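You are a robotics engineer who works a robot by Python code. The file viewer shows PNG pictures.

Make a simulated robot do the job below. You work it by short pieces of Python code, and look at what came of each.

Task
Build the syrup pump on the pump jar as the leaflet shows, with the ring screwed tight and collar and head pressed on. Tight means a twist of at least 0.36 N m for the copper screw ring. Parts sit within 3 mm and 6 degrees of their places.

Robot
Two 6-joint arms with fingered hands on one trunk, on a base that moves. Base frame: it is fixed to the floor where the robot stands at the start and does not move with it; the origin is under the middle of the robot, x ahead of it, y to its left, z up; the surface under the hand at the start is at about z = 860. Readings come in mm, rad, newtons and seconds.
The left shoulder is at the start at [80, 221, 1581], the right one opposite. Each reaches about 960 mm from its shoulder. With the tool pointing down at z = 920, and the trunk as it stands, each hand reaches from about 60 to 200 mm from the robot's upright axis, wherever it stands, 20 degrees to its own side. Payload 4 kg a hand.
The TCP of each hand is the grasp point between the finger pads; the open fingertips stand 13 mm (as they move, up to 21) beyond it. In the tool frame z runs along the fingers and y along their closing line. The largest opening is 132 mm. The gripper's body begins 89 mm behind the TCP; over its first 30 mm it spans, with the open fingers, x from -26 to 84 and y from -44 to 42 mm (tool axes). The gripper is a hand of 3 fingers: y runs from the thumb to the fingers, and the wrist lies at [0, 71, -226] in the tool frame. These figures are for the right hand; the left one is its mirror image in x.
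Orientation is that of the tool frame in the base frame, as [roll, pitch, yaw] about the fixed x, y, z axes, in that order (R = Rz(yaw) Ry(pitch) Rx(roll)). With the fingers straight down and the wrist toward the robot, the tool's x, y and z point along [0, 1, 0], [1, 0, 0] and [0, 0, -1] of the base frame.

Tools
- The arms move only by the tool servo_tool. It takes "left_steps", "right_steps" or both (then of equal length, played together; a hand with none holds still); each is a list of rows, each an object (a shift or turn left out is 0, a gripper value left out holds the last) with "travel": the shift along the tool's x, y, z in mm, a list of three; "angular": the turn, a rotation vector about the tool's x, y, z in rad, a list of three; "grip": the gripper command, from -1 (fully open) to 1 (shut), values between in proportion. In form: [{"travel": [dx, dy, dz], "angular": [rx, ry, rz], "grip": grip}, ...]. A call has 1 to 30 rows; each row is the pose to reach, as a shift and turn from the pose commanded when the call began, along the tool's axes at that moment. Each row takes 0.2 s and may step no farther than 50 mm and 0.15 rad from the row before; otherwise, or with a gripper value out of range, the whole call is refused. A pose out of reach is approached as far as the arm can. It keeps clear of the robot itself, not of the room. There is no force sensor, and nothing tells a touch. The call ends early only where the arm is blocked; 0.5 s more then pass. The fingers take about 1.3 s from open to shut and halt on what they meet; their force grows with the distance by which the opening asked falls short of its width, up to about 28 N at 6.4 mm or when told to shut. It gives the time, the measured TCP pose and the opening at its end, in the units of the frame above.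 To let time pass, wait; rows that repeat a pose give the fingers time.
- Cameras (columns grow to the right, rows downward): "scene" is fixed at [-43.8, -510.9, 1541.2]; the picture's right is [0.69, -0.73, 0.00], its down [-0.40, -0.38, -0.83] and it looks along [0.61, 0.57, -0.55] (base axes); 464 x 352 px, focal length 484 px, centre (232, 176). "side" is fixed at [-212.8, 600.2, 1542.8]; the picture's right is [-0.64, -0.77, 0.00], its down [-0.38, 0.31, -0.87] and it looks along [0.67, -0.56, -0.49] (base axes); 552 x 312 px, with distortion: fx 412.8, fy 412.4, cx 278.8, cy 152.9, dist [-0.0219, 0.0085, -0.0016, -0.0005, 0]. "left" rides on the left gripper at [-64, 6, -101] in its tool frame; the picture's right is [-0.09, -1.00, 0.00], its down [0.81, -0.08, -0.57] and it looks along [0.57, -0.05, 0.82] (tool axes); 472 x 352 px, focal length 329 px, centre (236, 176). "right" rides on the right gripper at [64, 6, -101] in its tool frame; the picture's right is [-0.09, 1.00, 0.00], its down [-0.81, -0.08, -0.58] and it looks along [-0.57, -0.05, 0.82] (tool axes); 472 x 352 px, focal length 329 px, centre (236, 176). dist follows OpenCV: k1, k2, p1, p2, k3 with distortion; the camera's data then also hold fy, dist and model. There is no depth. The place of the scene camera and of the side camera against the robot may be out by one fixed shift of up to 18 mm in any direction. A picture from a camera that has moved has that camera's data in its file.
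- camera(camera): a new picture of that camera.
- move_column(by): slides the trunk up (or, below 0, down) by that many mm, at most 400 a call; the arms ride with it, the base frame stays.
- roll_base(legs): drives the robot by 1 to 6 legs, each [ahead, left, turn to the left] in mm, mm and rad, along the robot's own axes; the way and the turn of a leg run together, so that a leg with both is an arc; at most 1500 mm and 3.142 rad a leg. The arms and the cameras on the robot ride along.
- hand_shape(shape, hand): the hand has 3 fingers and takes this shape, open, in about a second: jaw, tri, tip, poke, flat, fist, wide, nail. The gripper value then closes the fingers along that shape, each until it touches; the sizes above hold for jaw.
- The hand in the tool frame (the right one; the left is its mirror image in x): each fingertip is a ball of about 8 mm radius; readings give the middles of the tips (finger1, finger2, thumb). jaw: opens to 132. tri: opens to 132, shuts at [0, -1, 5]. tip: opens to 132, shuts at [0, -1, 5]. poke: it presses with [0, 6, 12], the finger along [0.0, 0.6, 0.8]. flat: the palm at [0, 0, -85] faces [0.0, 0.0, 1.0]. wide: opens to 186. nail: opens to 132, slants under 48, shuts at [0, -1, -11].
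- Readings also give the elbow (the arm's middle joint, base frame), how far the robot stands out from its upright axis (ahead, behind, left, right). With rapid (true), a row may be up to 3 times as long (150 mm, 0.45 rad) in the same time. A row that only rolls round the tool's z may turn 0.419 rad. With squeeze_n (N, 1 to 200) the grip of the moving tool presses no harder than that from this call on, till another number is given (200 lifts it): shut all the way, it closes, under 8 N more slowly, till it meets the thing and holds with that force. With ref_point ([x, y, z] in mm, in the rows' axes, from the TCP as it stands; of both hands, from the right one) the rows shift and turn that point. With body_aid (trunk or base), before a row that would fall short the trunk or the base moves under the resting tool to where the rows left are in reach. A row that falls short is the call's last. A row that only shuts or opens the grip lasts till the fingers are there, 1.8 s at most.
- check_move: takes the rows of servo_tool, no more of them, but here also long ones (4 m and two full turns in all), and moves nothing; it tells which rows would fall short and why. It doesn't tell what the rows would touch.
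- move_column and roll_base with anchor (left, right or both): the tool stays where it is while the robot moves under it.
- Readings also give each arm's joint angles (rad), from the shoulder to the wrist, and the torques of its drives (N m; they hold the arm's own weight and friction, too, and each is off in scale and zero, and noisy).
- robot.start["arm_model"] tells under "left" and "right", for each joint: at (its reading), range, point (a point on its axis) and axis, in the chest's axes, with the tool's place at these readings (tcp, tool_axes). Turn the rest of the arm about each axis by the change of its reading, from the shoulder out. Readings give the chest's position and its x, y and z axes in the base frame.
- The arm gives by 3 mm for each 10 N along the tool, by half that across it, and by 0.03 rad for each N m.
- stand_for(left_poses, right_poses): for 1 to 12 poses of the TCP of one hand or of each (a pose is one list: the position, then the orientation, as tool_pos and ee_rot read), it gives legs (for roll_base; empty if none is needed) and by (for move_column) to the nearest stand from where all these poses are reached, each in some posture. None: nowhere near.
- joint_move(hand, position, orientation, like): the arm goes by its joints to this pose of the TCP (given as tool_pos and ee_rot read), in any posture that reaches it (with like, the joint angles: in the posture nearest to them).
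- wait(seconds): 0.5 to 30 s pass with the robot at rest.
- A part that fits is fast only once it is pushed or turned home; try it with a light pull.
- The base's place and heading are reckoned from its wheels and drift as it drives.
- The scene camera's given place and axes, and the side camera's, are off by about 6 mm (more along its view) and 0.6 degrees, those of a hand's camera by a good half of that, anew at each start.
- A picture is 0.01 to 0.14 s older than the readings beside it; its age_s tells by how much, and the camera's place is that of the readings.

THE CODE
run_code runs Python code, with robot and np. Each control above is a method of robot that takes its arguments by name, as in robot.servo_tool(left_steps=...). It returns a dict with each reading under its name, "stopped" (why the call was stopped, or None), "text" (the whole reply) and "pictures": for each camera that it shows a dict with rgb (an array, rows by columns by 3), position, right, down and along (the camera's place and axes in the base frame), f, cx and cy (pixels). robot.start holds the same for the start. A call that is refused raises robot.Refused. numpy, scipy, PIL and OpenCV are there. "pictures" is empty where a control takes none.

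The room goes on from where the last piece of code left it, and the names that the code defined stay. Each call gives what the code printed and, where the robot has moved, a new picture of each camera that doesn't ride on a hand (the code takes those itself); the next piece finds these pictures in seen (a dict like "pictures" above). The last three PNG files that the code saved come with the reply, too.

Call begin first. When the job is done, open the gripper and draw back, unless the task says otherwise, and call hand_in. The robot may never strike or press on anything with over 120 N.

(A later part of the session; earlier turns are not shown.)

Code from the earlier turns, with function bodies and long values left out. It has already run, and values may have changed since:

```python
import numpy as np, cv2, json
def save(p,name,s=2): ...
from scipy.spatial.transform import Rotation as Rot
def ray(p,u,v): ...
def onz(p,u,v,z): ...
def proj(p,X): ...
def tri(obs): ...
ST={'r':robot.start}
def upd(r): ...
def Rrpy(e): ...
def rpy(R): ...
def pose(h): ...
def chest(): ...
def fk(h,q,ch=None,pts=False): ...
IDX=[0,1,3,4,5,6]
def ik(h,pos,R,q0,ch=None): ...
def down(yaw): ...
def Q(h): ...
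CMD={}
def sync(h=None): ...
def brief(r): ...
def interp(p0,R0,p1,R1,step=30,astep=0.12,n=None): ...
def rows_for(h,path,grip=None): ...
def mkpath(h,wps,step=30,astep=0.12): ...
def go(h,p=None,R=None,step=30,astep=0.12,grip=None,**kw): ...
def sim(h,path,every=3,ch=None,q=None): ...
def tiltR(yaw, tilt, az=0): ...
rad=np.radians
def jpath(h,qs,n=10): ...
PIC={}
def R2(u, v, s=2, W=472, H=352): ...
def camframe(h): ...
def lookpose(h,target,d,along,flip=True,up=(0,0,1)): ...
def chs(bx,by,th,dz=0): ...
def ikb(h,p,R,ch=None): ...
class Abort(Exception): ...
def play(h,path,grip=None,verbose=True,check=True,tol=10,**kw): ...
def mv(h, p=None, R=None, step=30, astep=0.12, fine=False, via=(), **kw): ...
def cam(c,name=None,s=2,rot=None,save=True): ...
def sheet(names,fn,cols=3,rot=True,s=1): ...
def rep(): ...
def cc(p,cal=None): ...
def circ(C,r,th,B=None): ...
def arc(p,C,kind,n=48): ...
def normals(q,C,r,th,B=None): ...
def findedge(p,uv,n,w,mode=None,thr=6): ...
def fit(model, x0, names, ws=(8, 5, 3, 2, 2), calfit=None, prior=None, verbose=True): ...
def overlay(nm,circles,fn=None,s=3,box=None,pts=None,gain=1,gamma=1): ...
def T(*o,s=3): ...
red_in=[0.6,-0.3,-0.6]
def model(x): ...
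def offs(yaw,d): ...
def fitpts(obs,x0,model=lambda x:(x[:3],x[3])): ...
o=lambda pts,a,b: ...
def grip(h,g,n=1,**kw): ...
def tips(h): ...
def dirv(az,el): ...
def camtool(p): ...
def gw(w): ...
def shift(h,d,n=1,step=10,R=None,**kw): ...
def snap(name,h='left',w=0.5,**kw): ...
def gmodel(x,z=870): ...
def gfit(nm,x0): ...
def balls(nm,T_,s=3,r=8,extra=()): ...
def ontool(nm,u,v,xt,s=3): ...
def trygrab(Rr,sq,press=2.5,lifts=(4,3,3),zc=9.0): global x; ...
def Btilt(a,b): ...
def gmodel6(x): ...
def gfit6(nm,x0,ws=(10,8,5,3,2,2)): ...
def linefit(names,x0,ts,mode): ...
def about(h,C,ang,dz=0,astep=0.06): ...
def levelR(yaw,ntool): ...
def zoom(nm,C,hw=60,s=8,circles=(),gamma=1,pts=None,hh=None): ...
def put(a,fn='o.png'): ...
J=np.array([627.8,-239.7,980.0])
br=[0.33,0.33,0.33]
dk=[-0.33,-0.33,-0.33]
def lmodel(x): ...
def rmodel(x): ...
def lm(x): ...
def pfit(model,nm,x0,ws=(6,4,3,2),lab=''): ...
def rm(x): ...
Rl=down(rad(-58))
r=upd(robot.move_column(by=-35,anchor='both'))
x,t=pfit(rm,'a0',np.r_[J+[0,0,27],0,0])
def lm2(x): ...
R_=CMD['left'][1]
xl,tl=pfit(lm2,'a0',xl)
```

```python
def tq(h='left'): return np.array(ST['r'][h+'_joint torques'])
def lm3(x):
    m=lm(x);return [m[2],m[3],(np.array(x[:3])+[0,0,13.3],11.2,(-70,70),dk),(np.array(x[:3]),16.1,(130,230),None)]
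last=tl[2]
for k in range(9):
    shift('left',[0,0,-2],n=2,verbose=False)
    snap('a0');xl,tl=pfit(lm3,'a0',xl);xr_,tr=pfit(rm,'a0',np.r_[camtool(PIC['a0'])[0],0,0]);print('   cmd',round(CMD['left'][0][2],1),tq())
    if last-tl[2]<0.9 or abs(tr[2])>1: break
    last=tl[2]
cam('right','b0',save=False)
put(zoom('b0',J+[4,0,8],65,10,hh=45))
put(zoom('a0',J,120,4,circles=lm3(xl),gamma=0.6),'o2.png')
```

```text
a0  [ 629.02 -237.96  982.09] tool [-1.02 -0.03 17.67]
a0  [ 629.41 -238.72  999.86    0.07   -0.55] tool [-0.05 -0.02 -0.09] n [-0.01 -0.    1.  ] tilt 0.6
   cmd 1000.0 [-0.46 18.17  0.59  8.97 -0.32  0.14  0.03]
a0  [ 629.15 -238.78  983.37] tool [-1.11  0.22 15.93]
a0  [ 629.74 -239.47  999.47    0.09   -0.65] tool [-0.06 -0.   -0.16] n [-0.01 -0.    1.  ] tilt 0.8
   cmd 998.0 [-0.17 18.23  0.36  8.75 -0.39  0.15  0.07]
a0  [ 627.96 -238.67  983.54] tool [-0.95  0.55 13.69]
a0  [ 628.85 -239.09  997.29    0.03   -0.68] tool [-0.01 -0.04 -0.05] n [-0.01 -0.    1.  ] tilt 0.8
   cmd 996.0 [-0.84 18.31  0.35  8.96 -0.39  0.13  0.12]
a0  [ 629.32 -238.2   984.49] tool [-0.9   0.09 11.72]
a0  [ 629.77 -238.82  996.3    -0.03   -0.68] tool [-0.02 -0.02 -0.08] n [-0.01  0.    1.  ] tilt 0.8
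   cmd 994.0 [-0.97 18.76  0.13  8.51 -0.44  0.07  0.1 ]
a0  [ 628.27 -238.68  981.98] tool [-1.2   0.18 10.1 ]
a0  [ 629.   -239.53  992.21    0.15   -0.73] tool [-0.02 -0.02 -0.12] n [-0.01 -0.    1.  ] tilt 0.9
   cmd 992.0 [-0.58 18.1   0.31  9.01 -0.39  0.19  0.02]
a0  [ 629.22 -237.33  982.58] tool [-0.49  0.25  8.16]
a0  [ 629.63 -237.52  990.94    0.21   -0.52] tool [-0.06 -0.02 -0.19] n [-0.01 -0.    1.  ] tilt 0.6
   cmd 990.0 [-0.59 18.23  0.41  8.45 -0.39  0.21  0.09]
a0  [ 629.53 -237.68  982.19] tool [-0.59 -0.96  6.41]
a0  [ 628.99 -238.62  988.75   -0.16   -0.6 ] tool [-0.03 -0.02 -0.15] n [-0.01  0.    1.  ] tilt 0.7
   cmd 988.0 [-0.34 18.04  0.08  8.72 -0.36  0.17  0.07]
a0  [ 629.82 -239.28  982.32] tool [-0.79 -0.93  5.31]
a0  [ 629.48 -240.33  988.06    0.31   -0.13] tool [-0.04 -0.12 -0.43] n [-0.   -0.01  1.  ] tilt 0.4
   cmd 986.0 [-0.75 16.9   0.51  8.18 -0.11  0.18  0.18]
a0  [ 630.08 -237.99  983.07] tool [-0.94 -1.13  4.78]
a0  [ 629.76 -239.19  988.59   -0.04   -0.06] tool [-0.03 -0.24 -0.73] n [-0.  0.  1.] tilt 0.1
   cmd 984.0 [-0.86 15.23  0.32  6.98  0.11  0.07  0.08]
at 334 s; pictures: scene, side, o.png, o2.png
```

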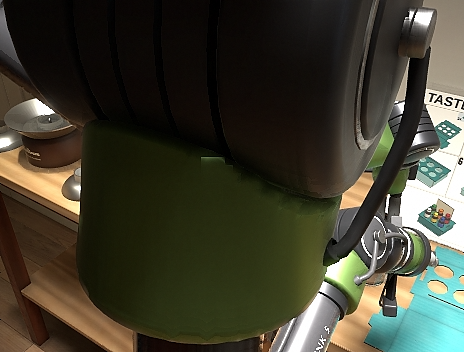

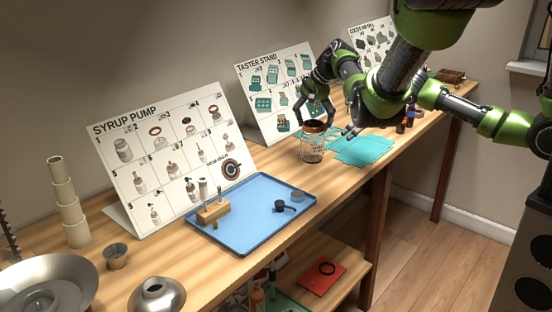

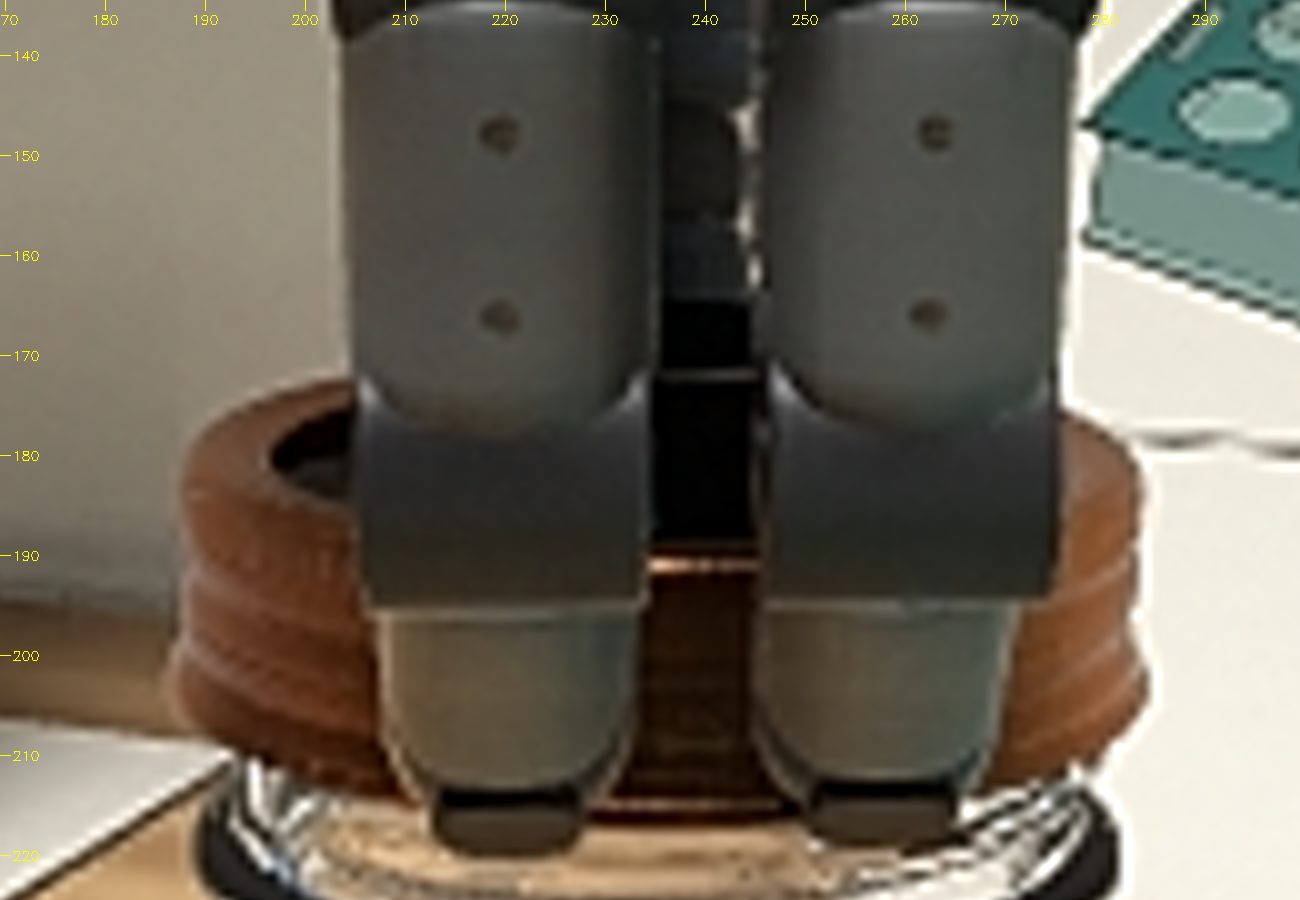

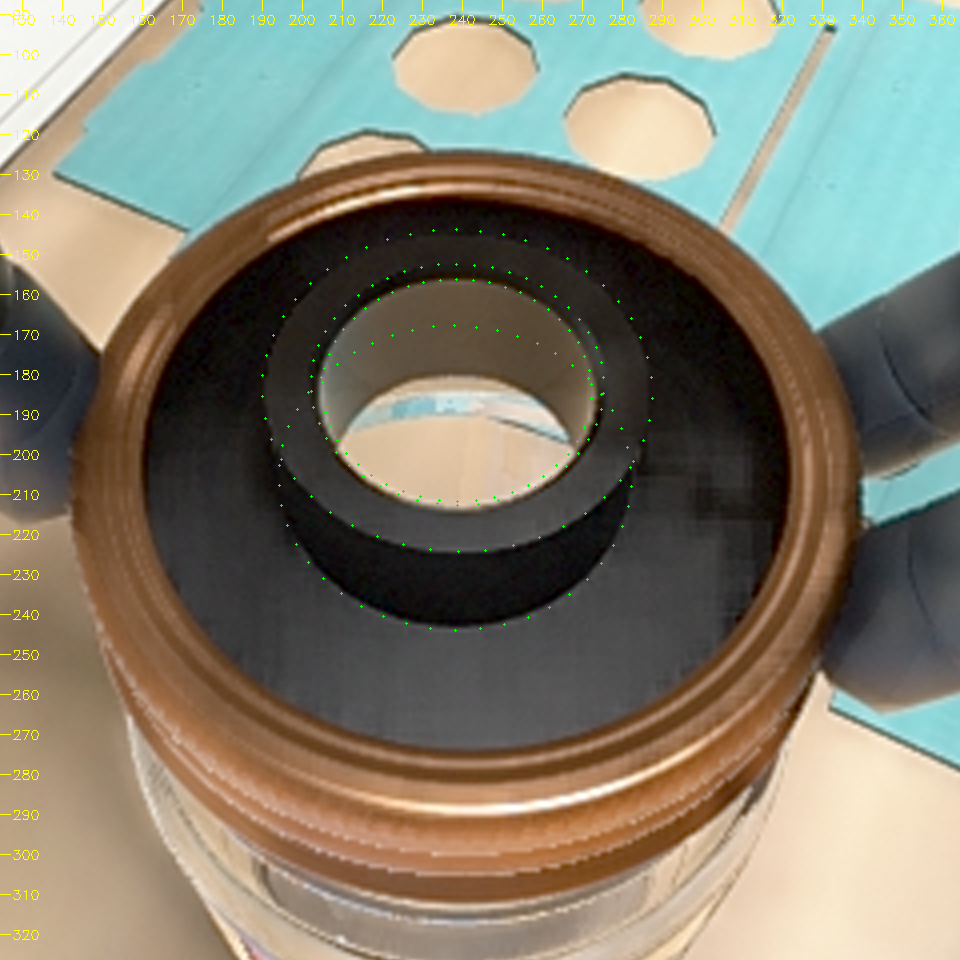

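```python
shift('left',[0,0,2.5],n=2)
grip('left',gw(88));grip('left',gw(88),2)
shift('left',[0,0,35],step=8)
snap('a0');xl,tl=pfit(lm3,'a0',xl);xr_,tr=pfit(rm,'a0',np.r_[xl+[0,0,5.5],0,0]) if False else (None,None)
cam('right','b0',save=False);put(zoom('b0',J+[4,0,8],65,10,hh=45))
J=np.array([628.8,-238.6,980.0])
def sideR(az,tilt):
    z=dirv(az,-tilt);y=dirv(az+90,0);return np.c_[np.cross(y,z),y,z]
Rh=sideR(40,30);Ph=np.r_[J[:2],898]-4.3*dirv(40,0)
pre=Ph-85*dirv(40,0)+[0,0,25]
print(ikb('right',Ph,Rh),ikb('right',pre,Rh))
mv('right',pre,Rh,via=[(pre+[0,0,60],Rh)],step=15,astep=0.08)
cam('right','b1',2)
```

```text
left at [ 630.4 -240.2  988.5] rpy [-179.85   -0.46  -57.58] err [-0.78  0.55  2.  ] aerr [-0.31 -0.37  0.42] w 61.8 t 334.4
left at [ 629.9 -239.9 1024. ] rpy [-179.74   -0.52  -57.58] err [-1.28  0.85  2.5 ] aerr [-0.3  -0.5   0.42] w 87.0 t 337.6
a0  [ 630.01 -238.22  983.15] tool [-1.32 -1.75 39.12]
(array([-0.21, -0.04,  0.  ,  1.38, -0.98, -0.32, -0.86]), np.float64(7.322229633070265e-13)) (array([-0.07, -0.25,  0.  ,  1.66, -0.52, -0.28, -1.37]), np.float64(3.890787713903739e-13))
right at [ 559.9 -296.1  923.7] rpy [-179.97   60.22 -140.2 ] err [-0.49 -0.1   0.7 ] aerr [ 0.13 -0.18 -0.23] w 132.0 t 340.3
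at 340 s; pictures: scene, side, o.png, b1.png
```

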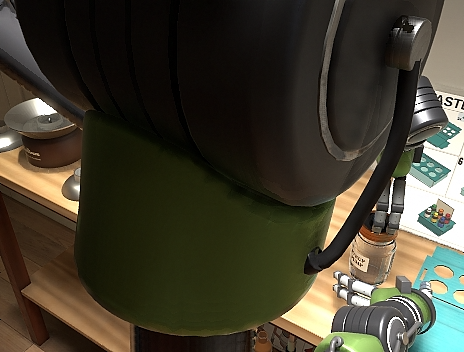

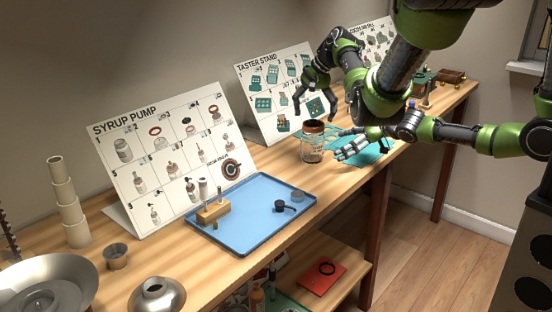

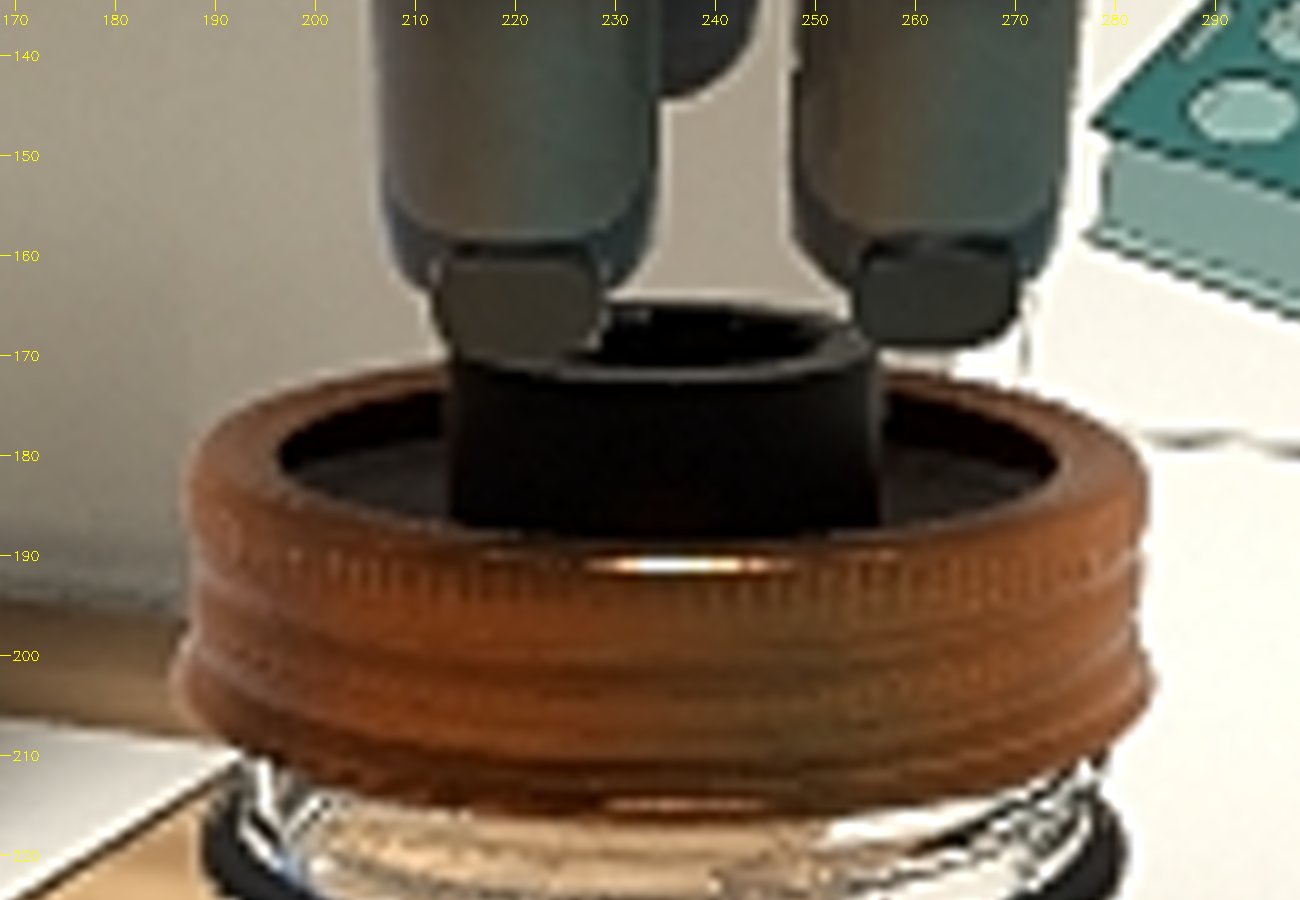

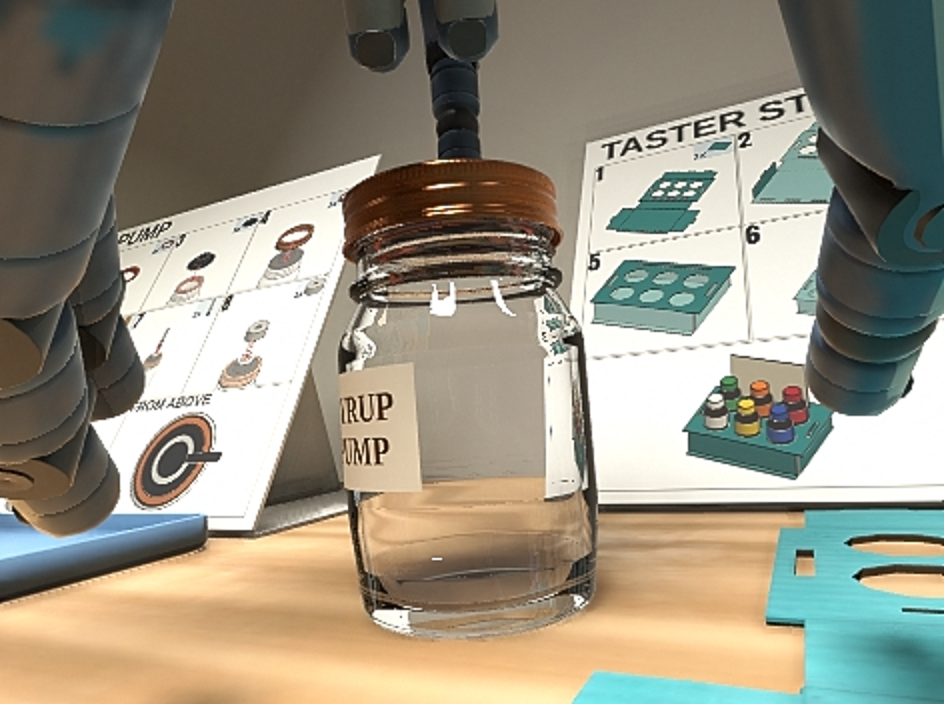

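```python
Ph=np.r_[J[:2],900]-4.3*dirv(40,0)
mv('right',Ph,Rh,via=[(Ph-30*dirv(40,0)+[0,0,3],Rh)],step=10)
grip('right',gw(92));grip('right',gw(92),2)
print(tips('right'),pose('right')[0],camtool(cam('right','b1',2))[0],Ph)
snap('a0');overlay('a0',[],'o.png',s=2);
```

```text
right at [ 625.2 -241.8  899.7] rpy [ 179.74   60.16 -140.55] err [-0.31 -0.44 -0.3 ] aerr [ 0.2  -0.04 -0.32] w 132.0 t 342.8
[[ 11.5  54.2   5.5]
 [-11.5  54.1   5.9]
 [ -0.3 -54.9   4.6]] [ 625.1 -241.8  899.7] [ 625.52 -241.6   899.73] [ 625.51 -241.36  900.  ]
at 345 s; pictures: scene, side, b1.png, o.png
```

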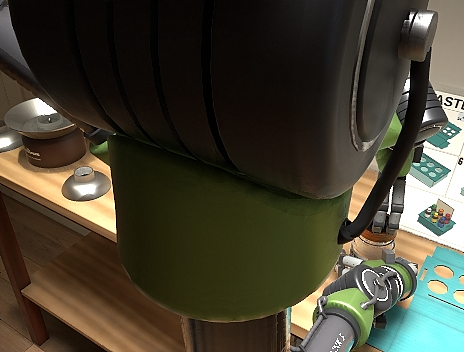

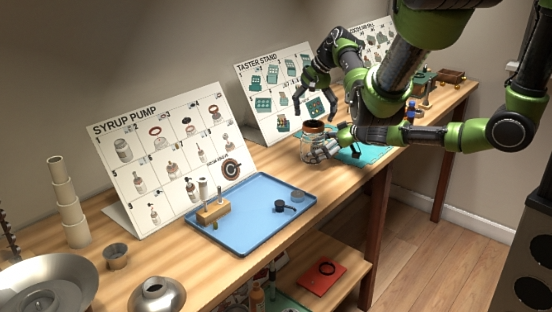

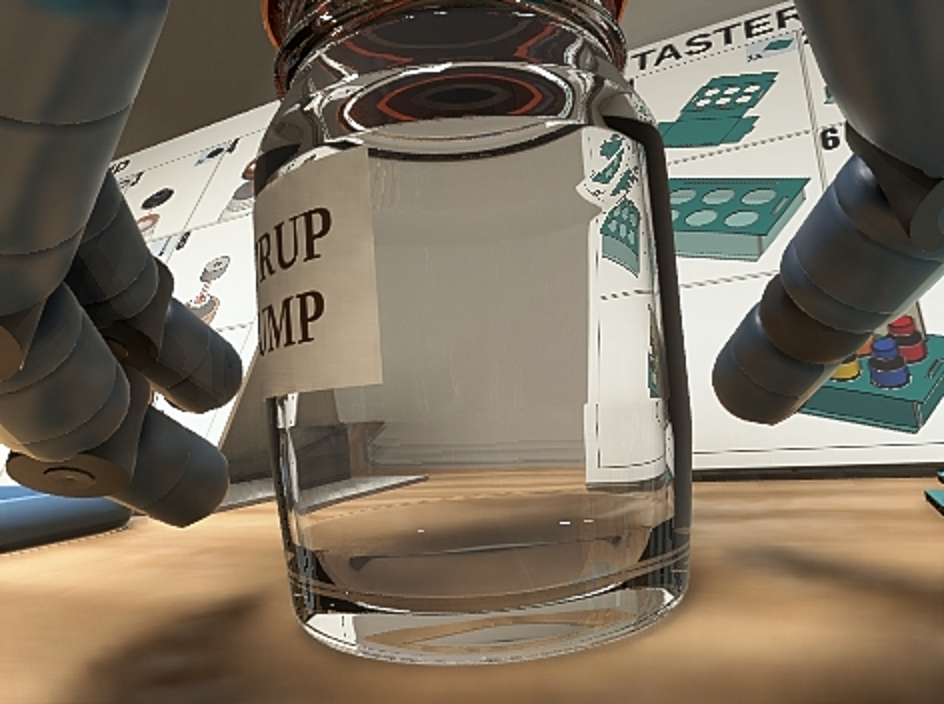

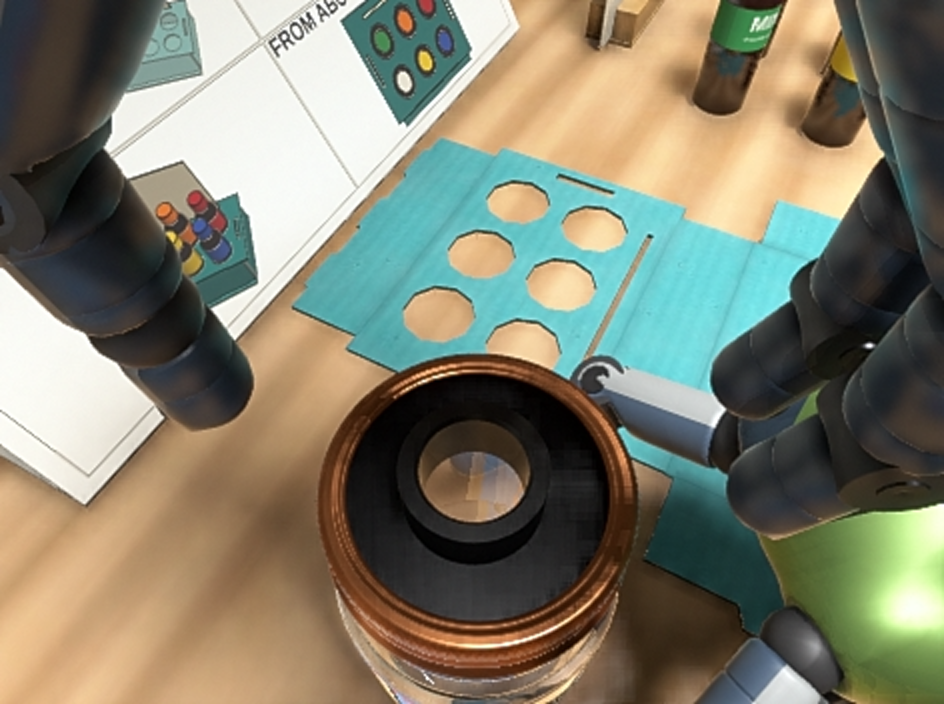

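```python
r=grip('right',1,squeeze_n=5);r=grip('right',1,3);print(r['right_gripper_width'],tips('right').tolist())
r=grip('right',1,4,squeeze_n=14);r=grip('right',1,4,squeeze_n=28);print(r['right_gripper_width'],tips('right').tolist(),pose('right')[0])
cam('right','b1',2)
snap('a0');xl,tl=pfit(lm3,'a0',xl)
def rm2(x):
    B=Btilt(*x[3:5]) if len(x)>3 else np.eye(3);C=np.array(x[:3]);n=B[:,2]
    return [(C,34.07,(-80,80),None,None,B),(C,29.0,'near',red_in,None,B),(C-15.8*n,36.28,(140,220),None,None,B)]
xr_,tr=pfit(rm2,'a0',np.r_[xl+[0,0,5.5],0,0])
put(zoom('a0',J,100,4,circles=lm3(xl)+rm2(xr_),gamma=0.6))
```

```text
73.3 [[11.7, 45.4, 5.4], [-12.8, 45.2, 5.7], [-0.1, -44.7, 4.3]]
69.6 [[12.2, 44.0, 5.5], [-12.1, 44.5, 5.5], [0.3, -43.5, 2.8]] [ 625.5 -241.6  899.5]
a0  [ 628.18 -236.6   983.14] tool [-3.7  -1.   38.89]
a0  [ 627.76 -237.61  988.63    0.01   -0.18] tool [-3.03 -0.14 33.41] n [-0. -0.  1.] tilt 0.2
at 350 s; pictures: scene, side, b1.png, o.png
```

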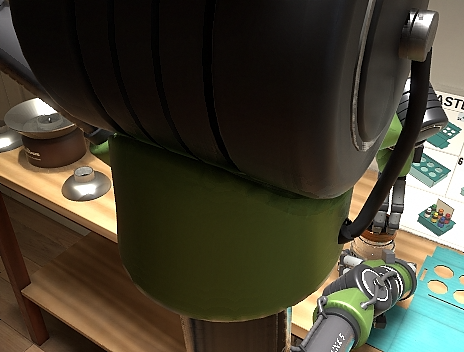

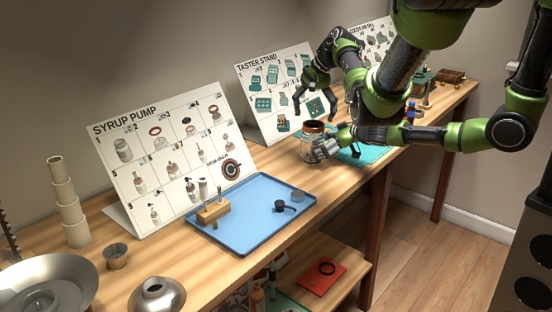

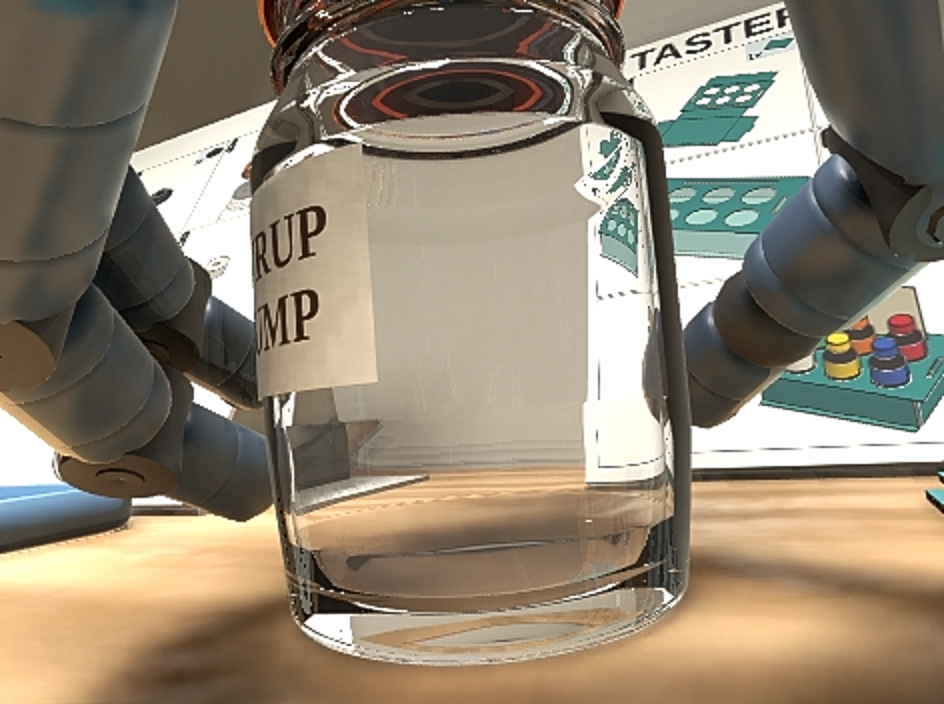

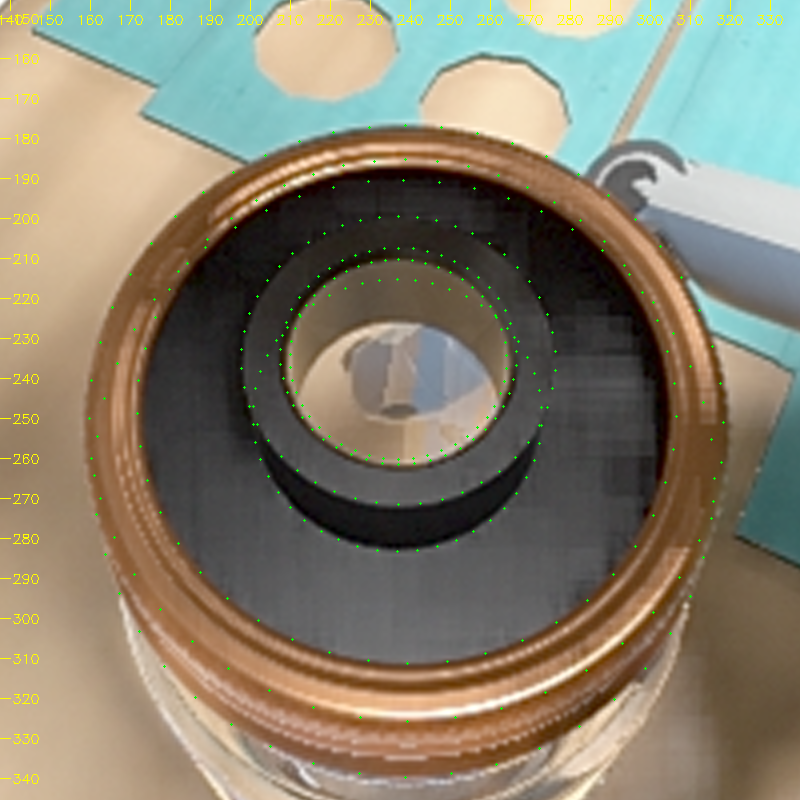

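```python
def jac(h,q):
    p0,R0=fk(h,q);Jm=np.zeros((6,6))
    for c,i in enumerate(IDX):
        dq=np.array(q,float);dq[i]+=1e-5;p,R=fk(h,dq)
        Jm[:3,c]=(p-p0)/1e-5/1000;Jm[3:,c]=Rot.from_matrix(R@R0.T).as_rotvec()/1e-5
    return Jm
def wrench(h,dt):  # what the hand exerts
    return np.linalg.solve(jac(h,Q(h)).T,np.array(dt)[IDX])
def tqavg(h='left',n=6):
    v=[]
    for k in range(n): upd(robot.wait(seconds=0.5));v.append(np.r_[tq('left'),tq('right')])
    return np.mean(v,0),np.std(v,0)
def look(nm='a0',w=0.5):
    global xl,xr_,tl,tr
    snap(nm,w=w);xl=fit(lm3,xl,[nm],ws=(8,5,3,2),verbose=False);xr_=fit(rm2,np.r_[xl+[0,0,GAP[0]],0,0],[nm],ws=(6,4,3,2),verbose=False)
    P,R=camtool(PIC[nm]);tl=R.T@(xl-P);tr=R.T@(xr_[:3]-P);GAP[0]=xr_[2]-xl[2]
    n=Btilt(*xr_[3:5])[:,2]
    print(f'yaw cmd {np.degrees(rpy(CMD["left"][1])[2]):.1f} meas {np.degrees(rpy(R)[2]):.1f} ring tool {tr} gap {GAP[0]:.2f} tilt {np.degrees(np.arccos(n[2])):.1f} lid {xl} w {ST["r"]["left_gripper_width"]}')
GAP=[5.5]
R_=CMD['left'][1]
shift('left',R_@np.array([tr[0],tr[1],22]),n=2,step=6);look()
shift('left',R_@np.array([tr[0],tr[1],tr[2]-0.5]),n=2,step=4);look()
print(tqavg())
save(cam('side'),'d.png',3);overlay('a0',[],'o.png',s=2);
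```

```text
left at [ 627.4 -237.8 1000. ] rpy [-179.74   -0.46  -57.58] err [-2.29  0.31  0.5 ] aerr [-0.25 -0.47  0.42] w 87.0 t 351.2
yaw cmd -58.0 meas -57.7 ring tool [ 0.48 -0.13 12.22] gap 5.52 tilt 0.2 lid [ 628.05 -236.27  982.77] w 87.0
left at [ 629.1 -239.6  988.8] rpy [-179.74   -0.46  -57.58] err [-0.96 -1.15  1.02] aerr [-0.25 -0.47  0.42] w 87.0 t 352.8
yaw cmd -58.0 meas -57.7 ring tool [-0.86 -0.34  0.62] gap 5.59 tilt 0.1 lid [ 628.26 -236.24  981.23] w 87.0
(array([-0.42, 18.12,  0.24,  8.88, -0.36,  0.17,  0.08,  0.44,  7.98, -1.05,  9.1 , -0.04,  0.85,  0.32]), array([0.15, 0.12, 0.18, 0.24, 0.03, 0.05, 0.05, 0.11, 0.06, 0.05, 0.08, 0.02, 0.01, 0.01]))
at 356 s; pictures: scene, side, d.png, o.png
```

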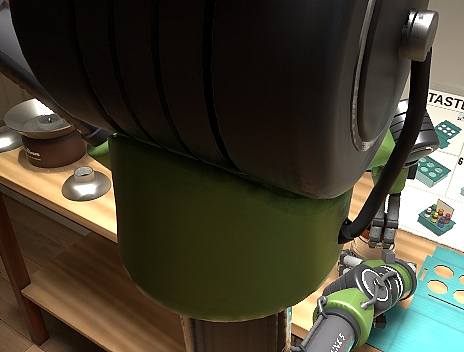

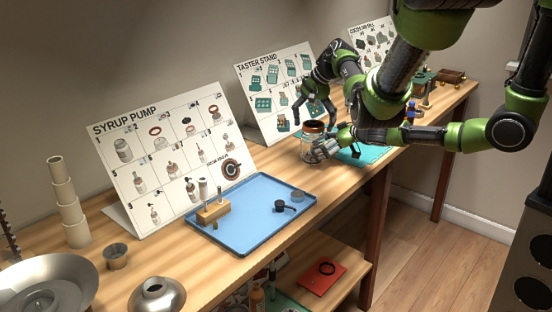

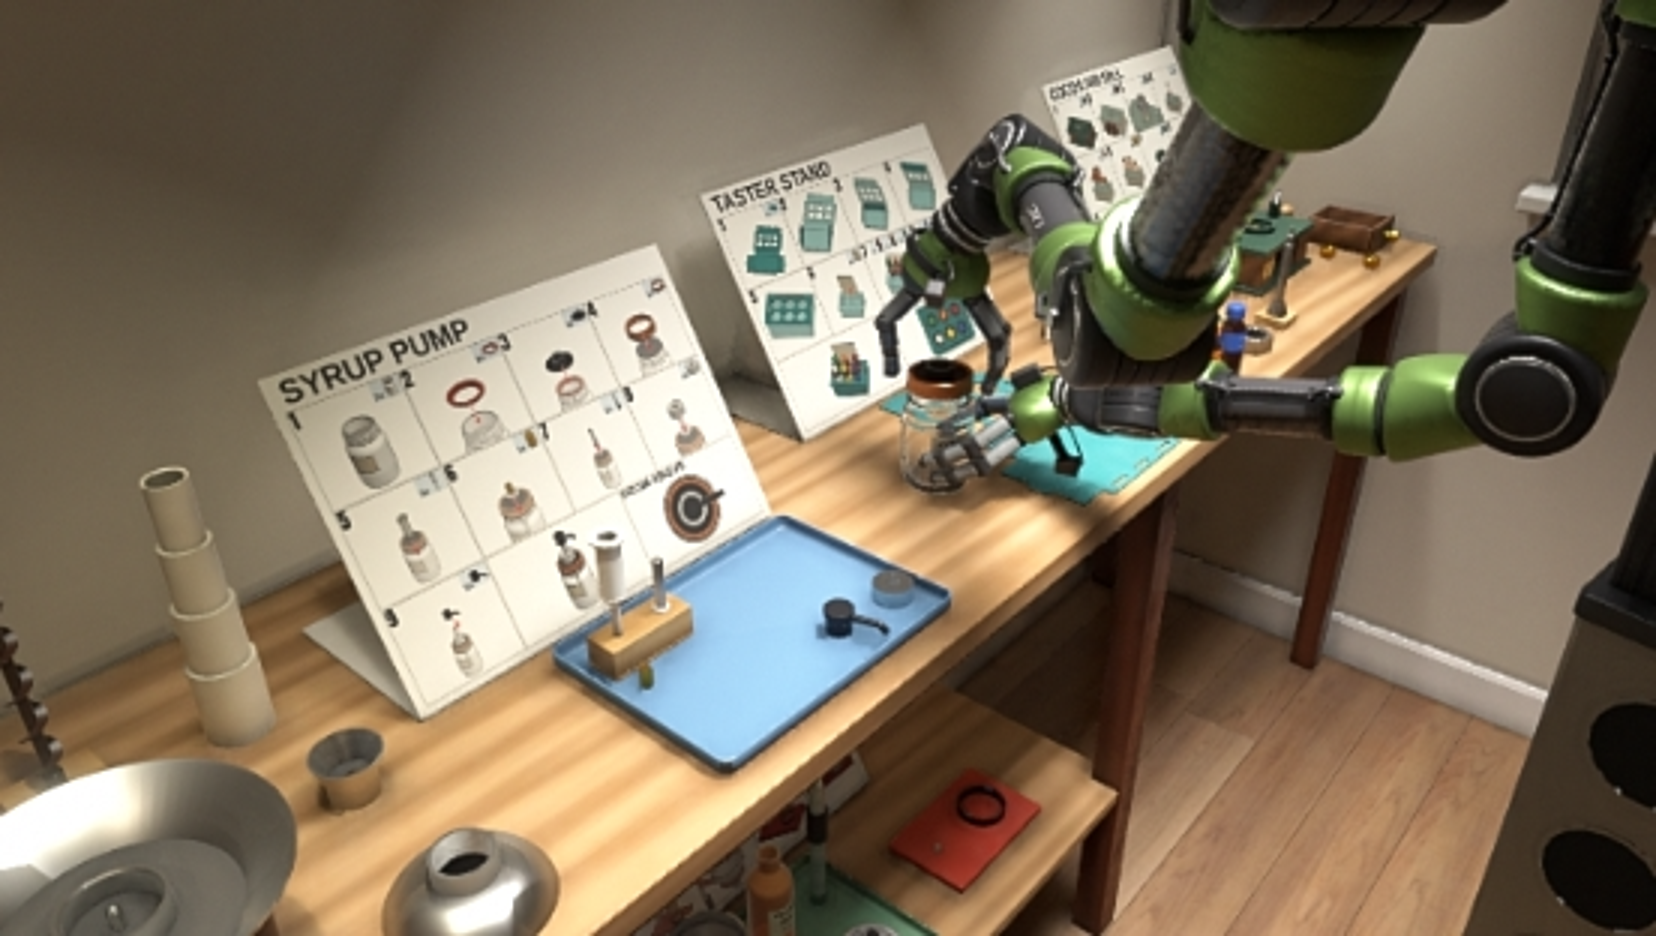

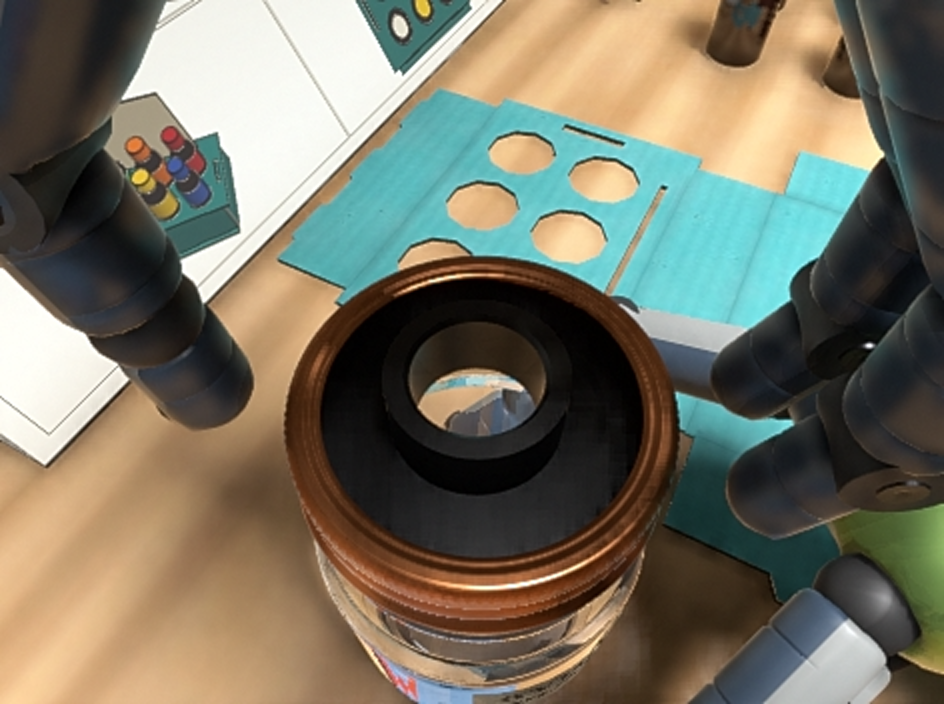

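```python
R_=CMD['left'][1]
shift('left',R_@np.array([tr[0],tr[1],0]),n=2,verbose=False)
def yawnow(): return np.degrees(rpy(CMD['left'][1])[2])
def turn_to(y,dz=0,astep=0.08,dxy=(0,0),**kw):
    path=about('left',CMD['left'][0],rad(y-yawnow()),dz,astep);n=len(path)
    path=[(p+np.r_[dxy,0]*(k+1)/n,R) for k,(p,R) in enumerate(path)]
    return play('left',path,verbose=False,**kw)
turn_to(-5)
BASE={};OFF={}
for y in (-15,-30,-45,-60,-75,-90,-100):
    turn_to(y);look();m,s=tqavg(n=4);BASE[y]=m;OFF[y]=CMD['left'][1]@tr;print('    off',OFF[y],m,Q('left'))
```

```text
yaw cmd -15.0 meas -15.0 ring tool [-0.24  1.06 -0.3 ] gap 5.71 tilt 0.1 lid [ 628.6  -236.57  982.63] w 87.0
    off [-0.5  -0.96  0.3 ] [-0.29 20.46  0.18  8.46 -0.37 -0.19  0.07  0.64  8.04 -0.96  9.14 -0.08  0.8   0.34] [-0.61  0.77  0.    0.79 -0.67 -1.78 -1.29]
yaw cmd -30.0 meas -29.9 ring tool [-0.25  1.73 -0.06] gap 5.91 tilt 0.3 lid [ 627.39 -235.37  981.54] w 87.0
    off [-1.08 -1.37  0.06] [-0.46 19.26  0.15  8.43 -0.43 -0.09  0.03  0.7   8.57 -0.94  9.31 -0.04  0.81  0.38] [-0.61  0.69  0.    0.94 -0.7  -1.66 -1.53]
yaw cmd -45.0 meas -44.6 ring tool [0.74 1.15 0.39] gap 5.70 tilt 0.0 lid [ 628.85 -236.2   982.73] w 87.0
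    off [-0.29 -1.34 -0.39] [-0.64 18.54  0.22  8.56 -0.4   0.05  0.06  0.61  8.38 -0.99  9.38 -0.03  0.83  0.39] [-0.62  0.62  0.    1.05 -0.69 -1.54 -1.76]
yaw cmd -60.0 meas -59.8 ring tool [0.97 1.16 0.33] gap 5.83 tilt 0.1 lid [ 628.15 -236.11  983.07] w 87.0
    off [-0.52 -1.42 -0.33] [-0.41 17.97  0.29  8.93 -0.37  0.2   0.07  0.57  8.54 -0.95  9.39 -0.02  0.85  0.39] [-0.61  0.56  0.    1.15 -0.63 -1.4  -2.  ]
yaw cmd -75.0 meas -74.7 ring tool [ 1.64  0.7  -0.06] gap 5.87 tilt 0.1 lid [ 628.88 -237.44  982.62] w 87.0
    off [-0.25 -1.77  0.06] [-0.61 17.55  0.27  9.15 -0.31  0.29  0.07  0.53  8.47 -0.97  9.5  -0.    0.89  0.4 ] [-0.59  0.51  0.    1.24 -0.53 -1.28 -2.26]
yaw cmd -90.0 meas -89.7 ring tool [ 1.42 -0.28  2.13] gap 4.21 tilt 2.1 lid [ 629.61 -235.79  982.43] w 87.0
    off [ 0.28 -1.42 -2.13] [-0.61 16.92  0.33  9.03 -0.22  0.37  0.04  0.7   8.35 -0.98  9.18 -0.03  0.81  0.35] [-0.56  0.48  0.    1.29 -0.38 -1.18 -2.54]
yaw cmd -100.0 meas -100.0 ring tool [2.41 0.19 2.81] gap 3.93 tilt 7.8 lid [ 628.29 -237.76  983.08] w 87.0
    off [-0.6  -2.34 -2.81] [-0.44 16.54  0.22  9.07 -0.07  0.45  0.07  0.59  8.29 -0.95  9.14 -0.04  0.79  0.35] [-0.54  0.46  0.    1.32 -0.26 -1.12 -2.75]
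at 386 s; pictures: scene, side
```

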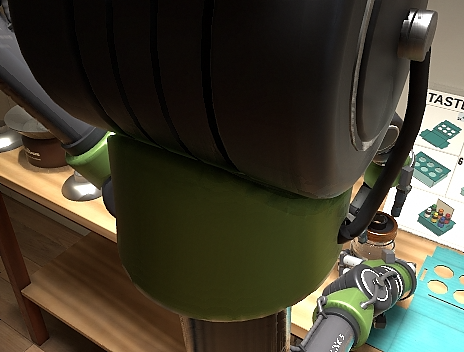

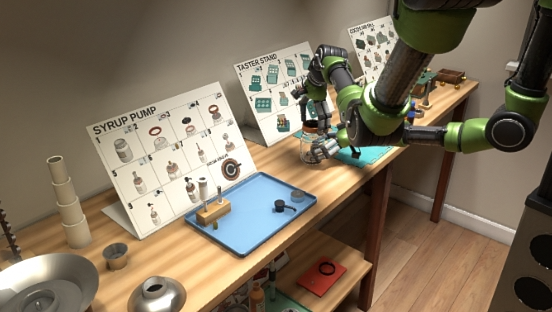

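```python
def rm2(x):
    C=np.array(x[:3])
    return [(C,34.07,(-80,80),[-0.45,0.4,0.5]),(C,29.0,'near',[0.7,0.2,-0.1])]
def look(nm='a0',w=0.5):
    global xl,xr_,tl,tr
    if w is not None: snap(nm,w=w)
    xl=fit(lm3,xl,[nm],ws=(8,5,3,2),verbose=False);xr_=fit(rm2,xl+[0,0,GAP[0]],[nm],ws=(5,4,3,2),verbose=False)
    P,R=camtool(PIC[nm]);tl=R.T@(xl-P);tr=R.T@(xr_[:3]-P);GAP[0]=xr_[2]-xl[2]
    print(f'yaw cmd {yawnow():.1f} meas {np.degrees(rpy(R)[2]):.1f} ring tool {tr} lid tool {tl} gap {GAP[0]:.2f} w {ST["r"]["left_gripper_width"]}')
GAP[0]=5.7;look(w=None)
put(zoom('a0',J,120,4,circles=lm3(xl)+rm2(xr_),gamma=0.6))
```

```text
yaw cmd -100.0 meas -100.0 ring tool [2.24 0.39 0.52] lid tool [ 1.11 -0.24  6.76] gap 6.23 w 87.0
at 386 s; pictures: o.png
```

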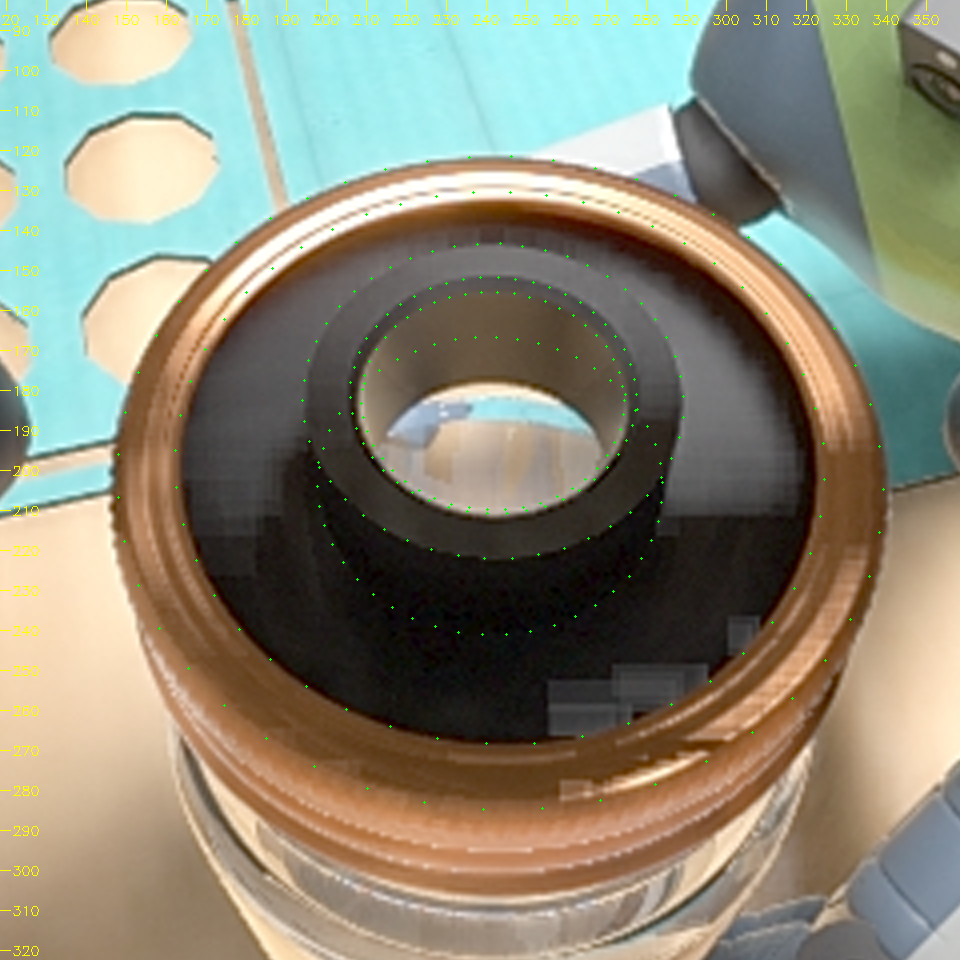

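```python
shift('left',[-0.5,-1.5,0],n=2,verbose=False)
AX=CMD['left'][0].copy()
def report(y,n=2):
    m,s=tqavg(n=n);wl=wrench('left',m[:7]-BASE[y][:7]);wr=wrench('right',m[7:]-RB)
    print('     left',wl,' right',wr);return wl,wr
RB=np.mean([BASE[y][7:] for y in BASE],0)
def stroke(sq=14,ys=(-15,-30,-45,-60,-75,-90,-100),pitch=4.5,press=1.5,lim=0.5):
    turn_to(-5,astep=0.12);look()
    shift('left',[0,0,-tr[2]],n=2,verbose=False)
    r=grip('left',1,squeeze_n=6);r=grip('left',1,3,squeeze_n=sq)
    shift('left',[0,0,-press],n=1,verbose=False)
    for y in ys:
        turn_to(y,dz=pitch*(y-yawnow())/360,astep=0.06);look();wl,wr=report(y)
        if -wl[5]>lim or wr[5]>lim: print('tight?');return True
    return False
def release(up=1.5):
    grip('left',gw(87));grip('left',gw(87),1);shift('left',[0,0,up],n=1,verbose=False)
done=stroke()
cam('right','b1',2);overlay('a0',[],'o.png',s=2);
```

```text
yaw cmd -5.0 meas -4.9 ring tool [-1.16 -0.5  -1.43] lid tool [ 0.05 -1.3   5.45] gap 6.86 w 87.0
yaw cmd -15.0 meas -14.6 ring tool [ 0.69 -0.61  1.58] lid tool [ 0.46 -1.14  6.83] gap 5.25 w 58.6
     left [-0.41 -0.03 -2.66  0.07  0.01 -0.06]  right [ 0.67 -0.45  0.61  0.01 -0.05  0.01]
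yaw cmd -30.0 meas -29.9 ring tool [-0.47 -0.07  0.21] lid tool [ 0.34 -1.08  6.51] gap 6.29 w 58.6
     left [-1.19  1.9  -2.09 -0.07 -0.06 -0.07]  right [ 0.93 -0.93  0.9   0.01  0.19  0.06]
yaw cmd -45.0 meas -44.8 ring tool [-0.59 -0.05  0.1 ] lid tool [-0.06 -1.    6.08] gap 5.98 w 58.6
     left [ 0.39  2.2  -2.62 -0.22 -0.22 -0.21]  right [ 0.33 -0.44  0.53  0.01 -0.06  0.01]
yaw cmd -60.0 meas -59.8 ring tool [-0.53 -0.19  0.2 ] lid tool [-0.11 -1.14  5.97] gap 5.77 w 58.6
     left [-0.57 -0.47 -2.61  0.09 -0.1   0.02]  right [ 0.56 -0.11  0.41  0.04  0.05  0.11]
yaw cmd -75.0 meas -74.7 ring tool [-0.48 -0.27  0.51] lid tool [-0.07 -1.1   6.2 ] gap 5.69 w 58.6
     left [ 1.56 -1.64 -2.62  0.2   0.4   0.02]  right [ 1.04  0.28 -0.05  0.07  0.32  0.3 ]
yaw cmd -90.0 meas -89.7 ring tool [ 0.91 -0.53  1.68] lid tool [-0.68 -1.07  5.19] gap 3.51 w 58.7
     left [ 0.11 -1.34 -2.48 -0.07 -0.04 -0.08]  right [-0.09  0.48  0.2   0.03  0.06  0.21]
yaw cmd -100.0 meas -99.9 ring tool [ 0.66 -0.51  1.33] lid tool [-0.94 -0.95  4.76] gap 3.44 w 58.7
     left [ 0.41 -2.67 -2.87  0.27  0.03  0.02]  right [ 0.09  1.01  0.27 -0.    0.16  0.13]
at 415 s; pictures: scene, side, b1.png, o.png
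```

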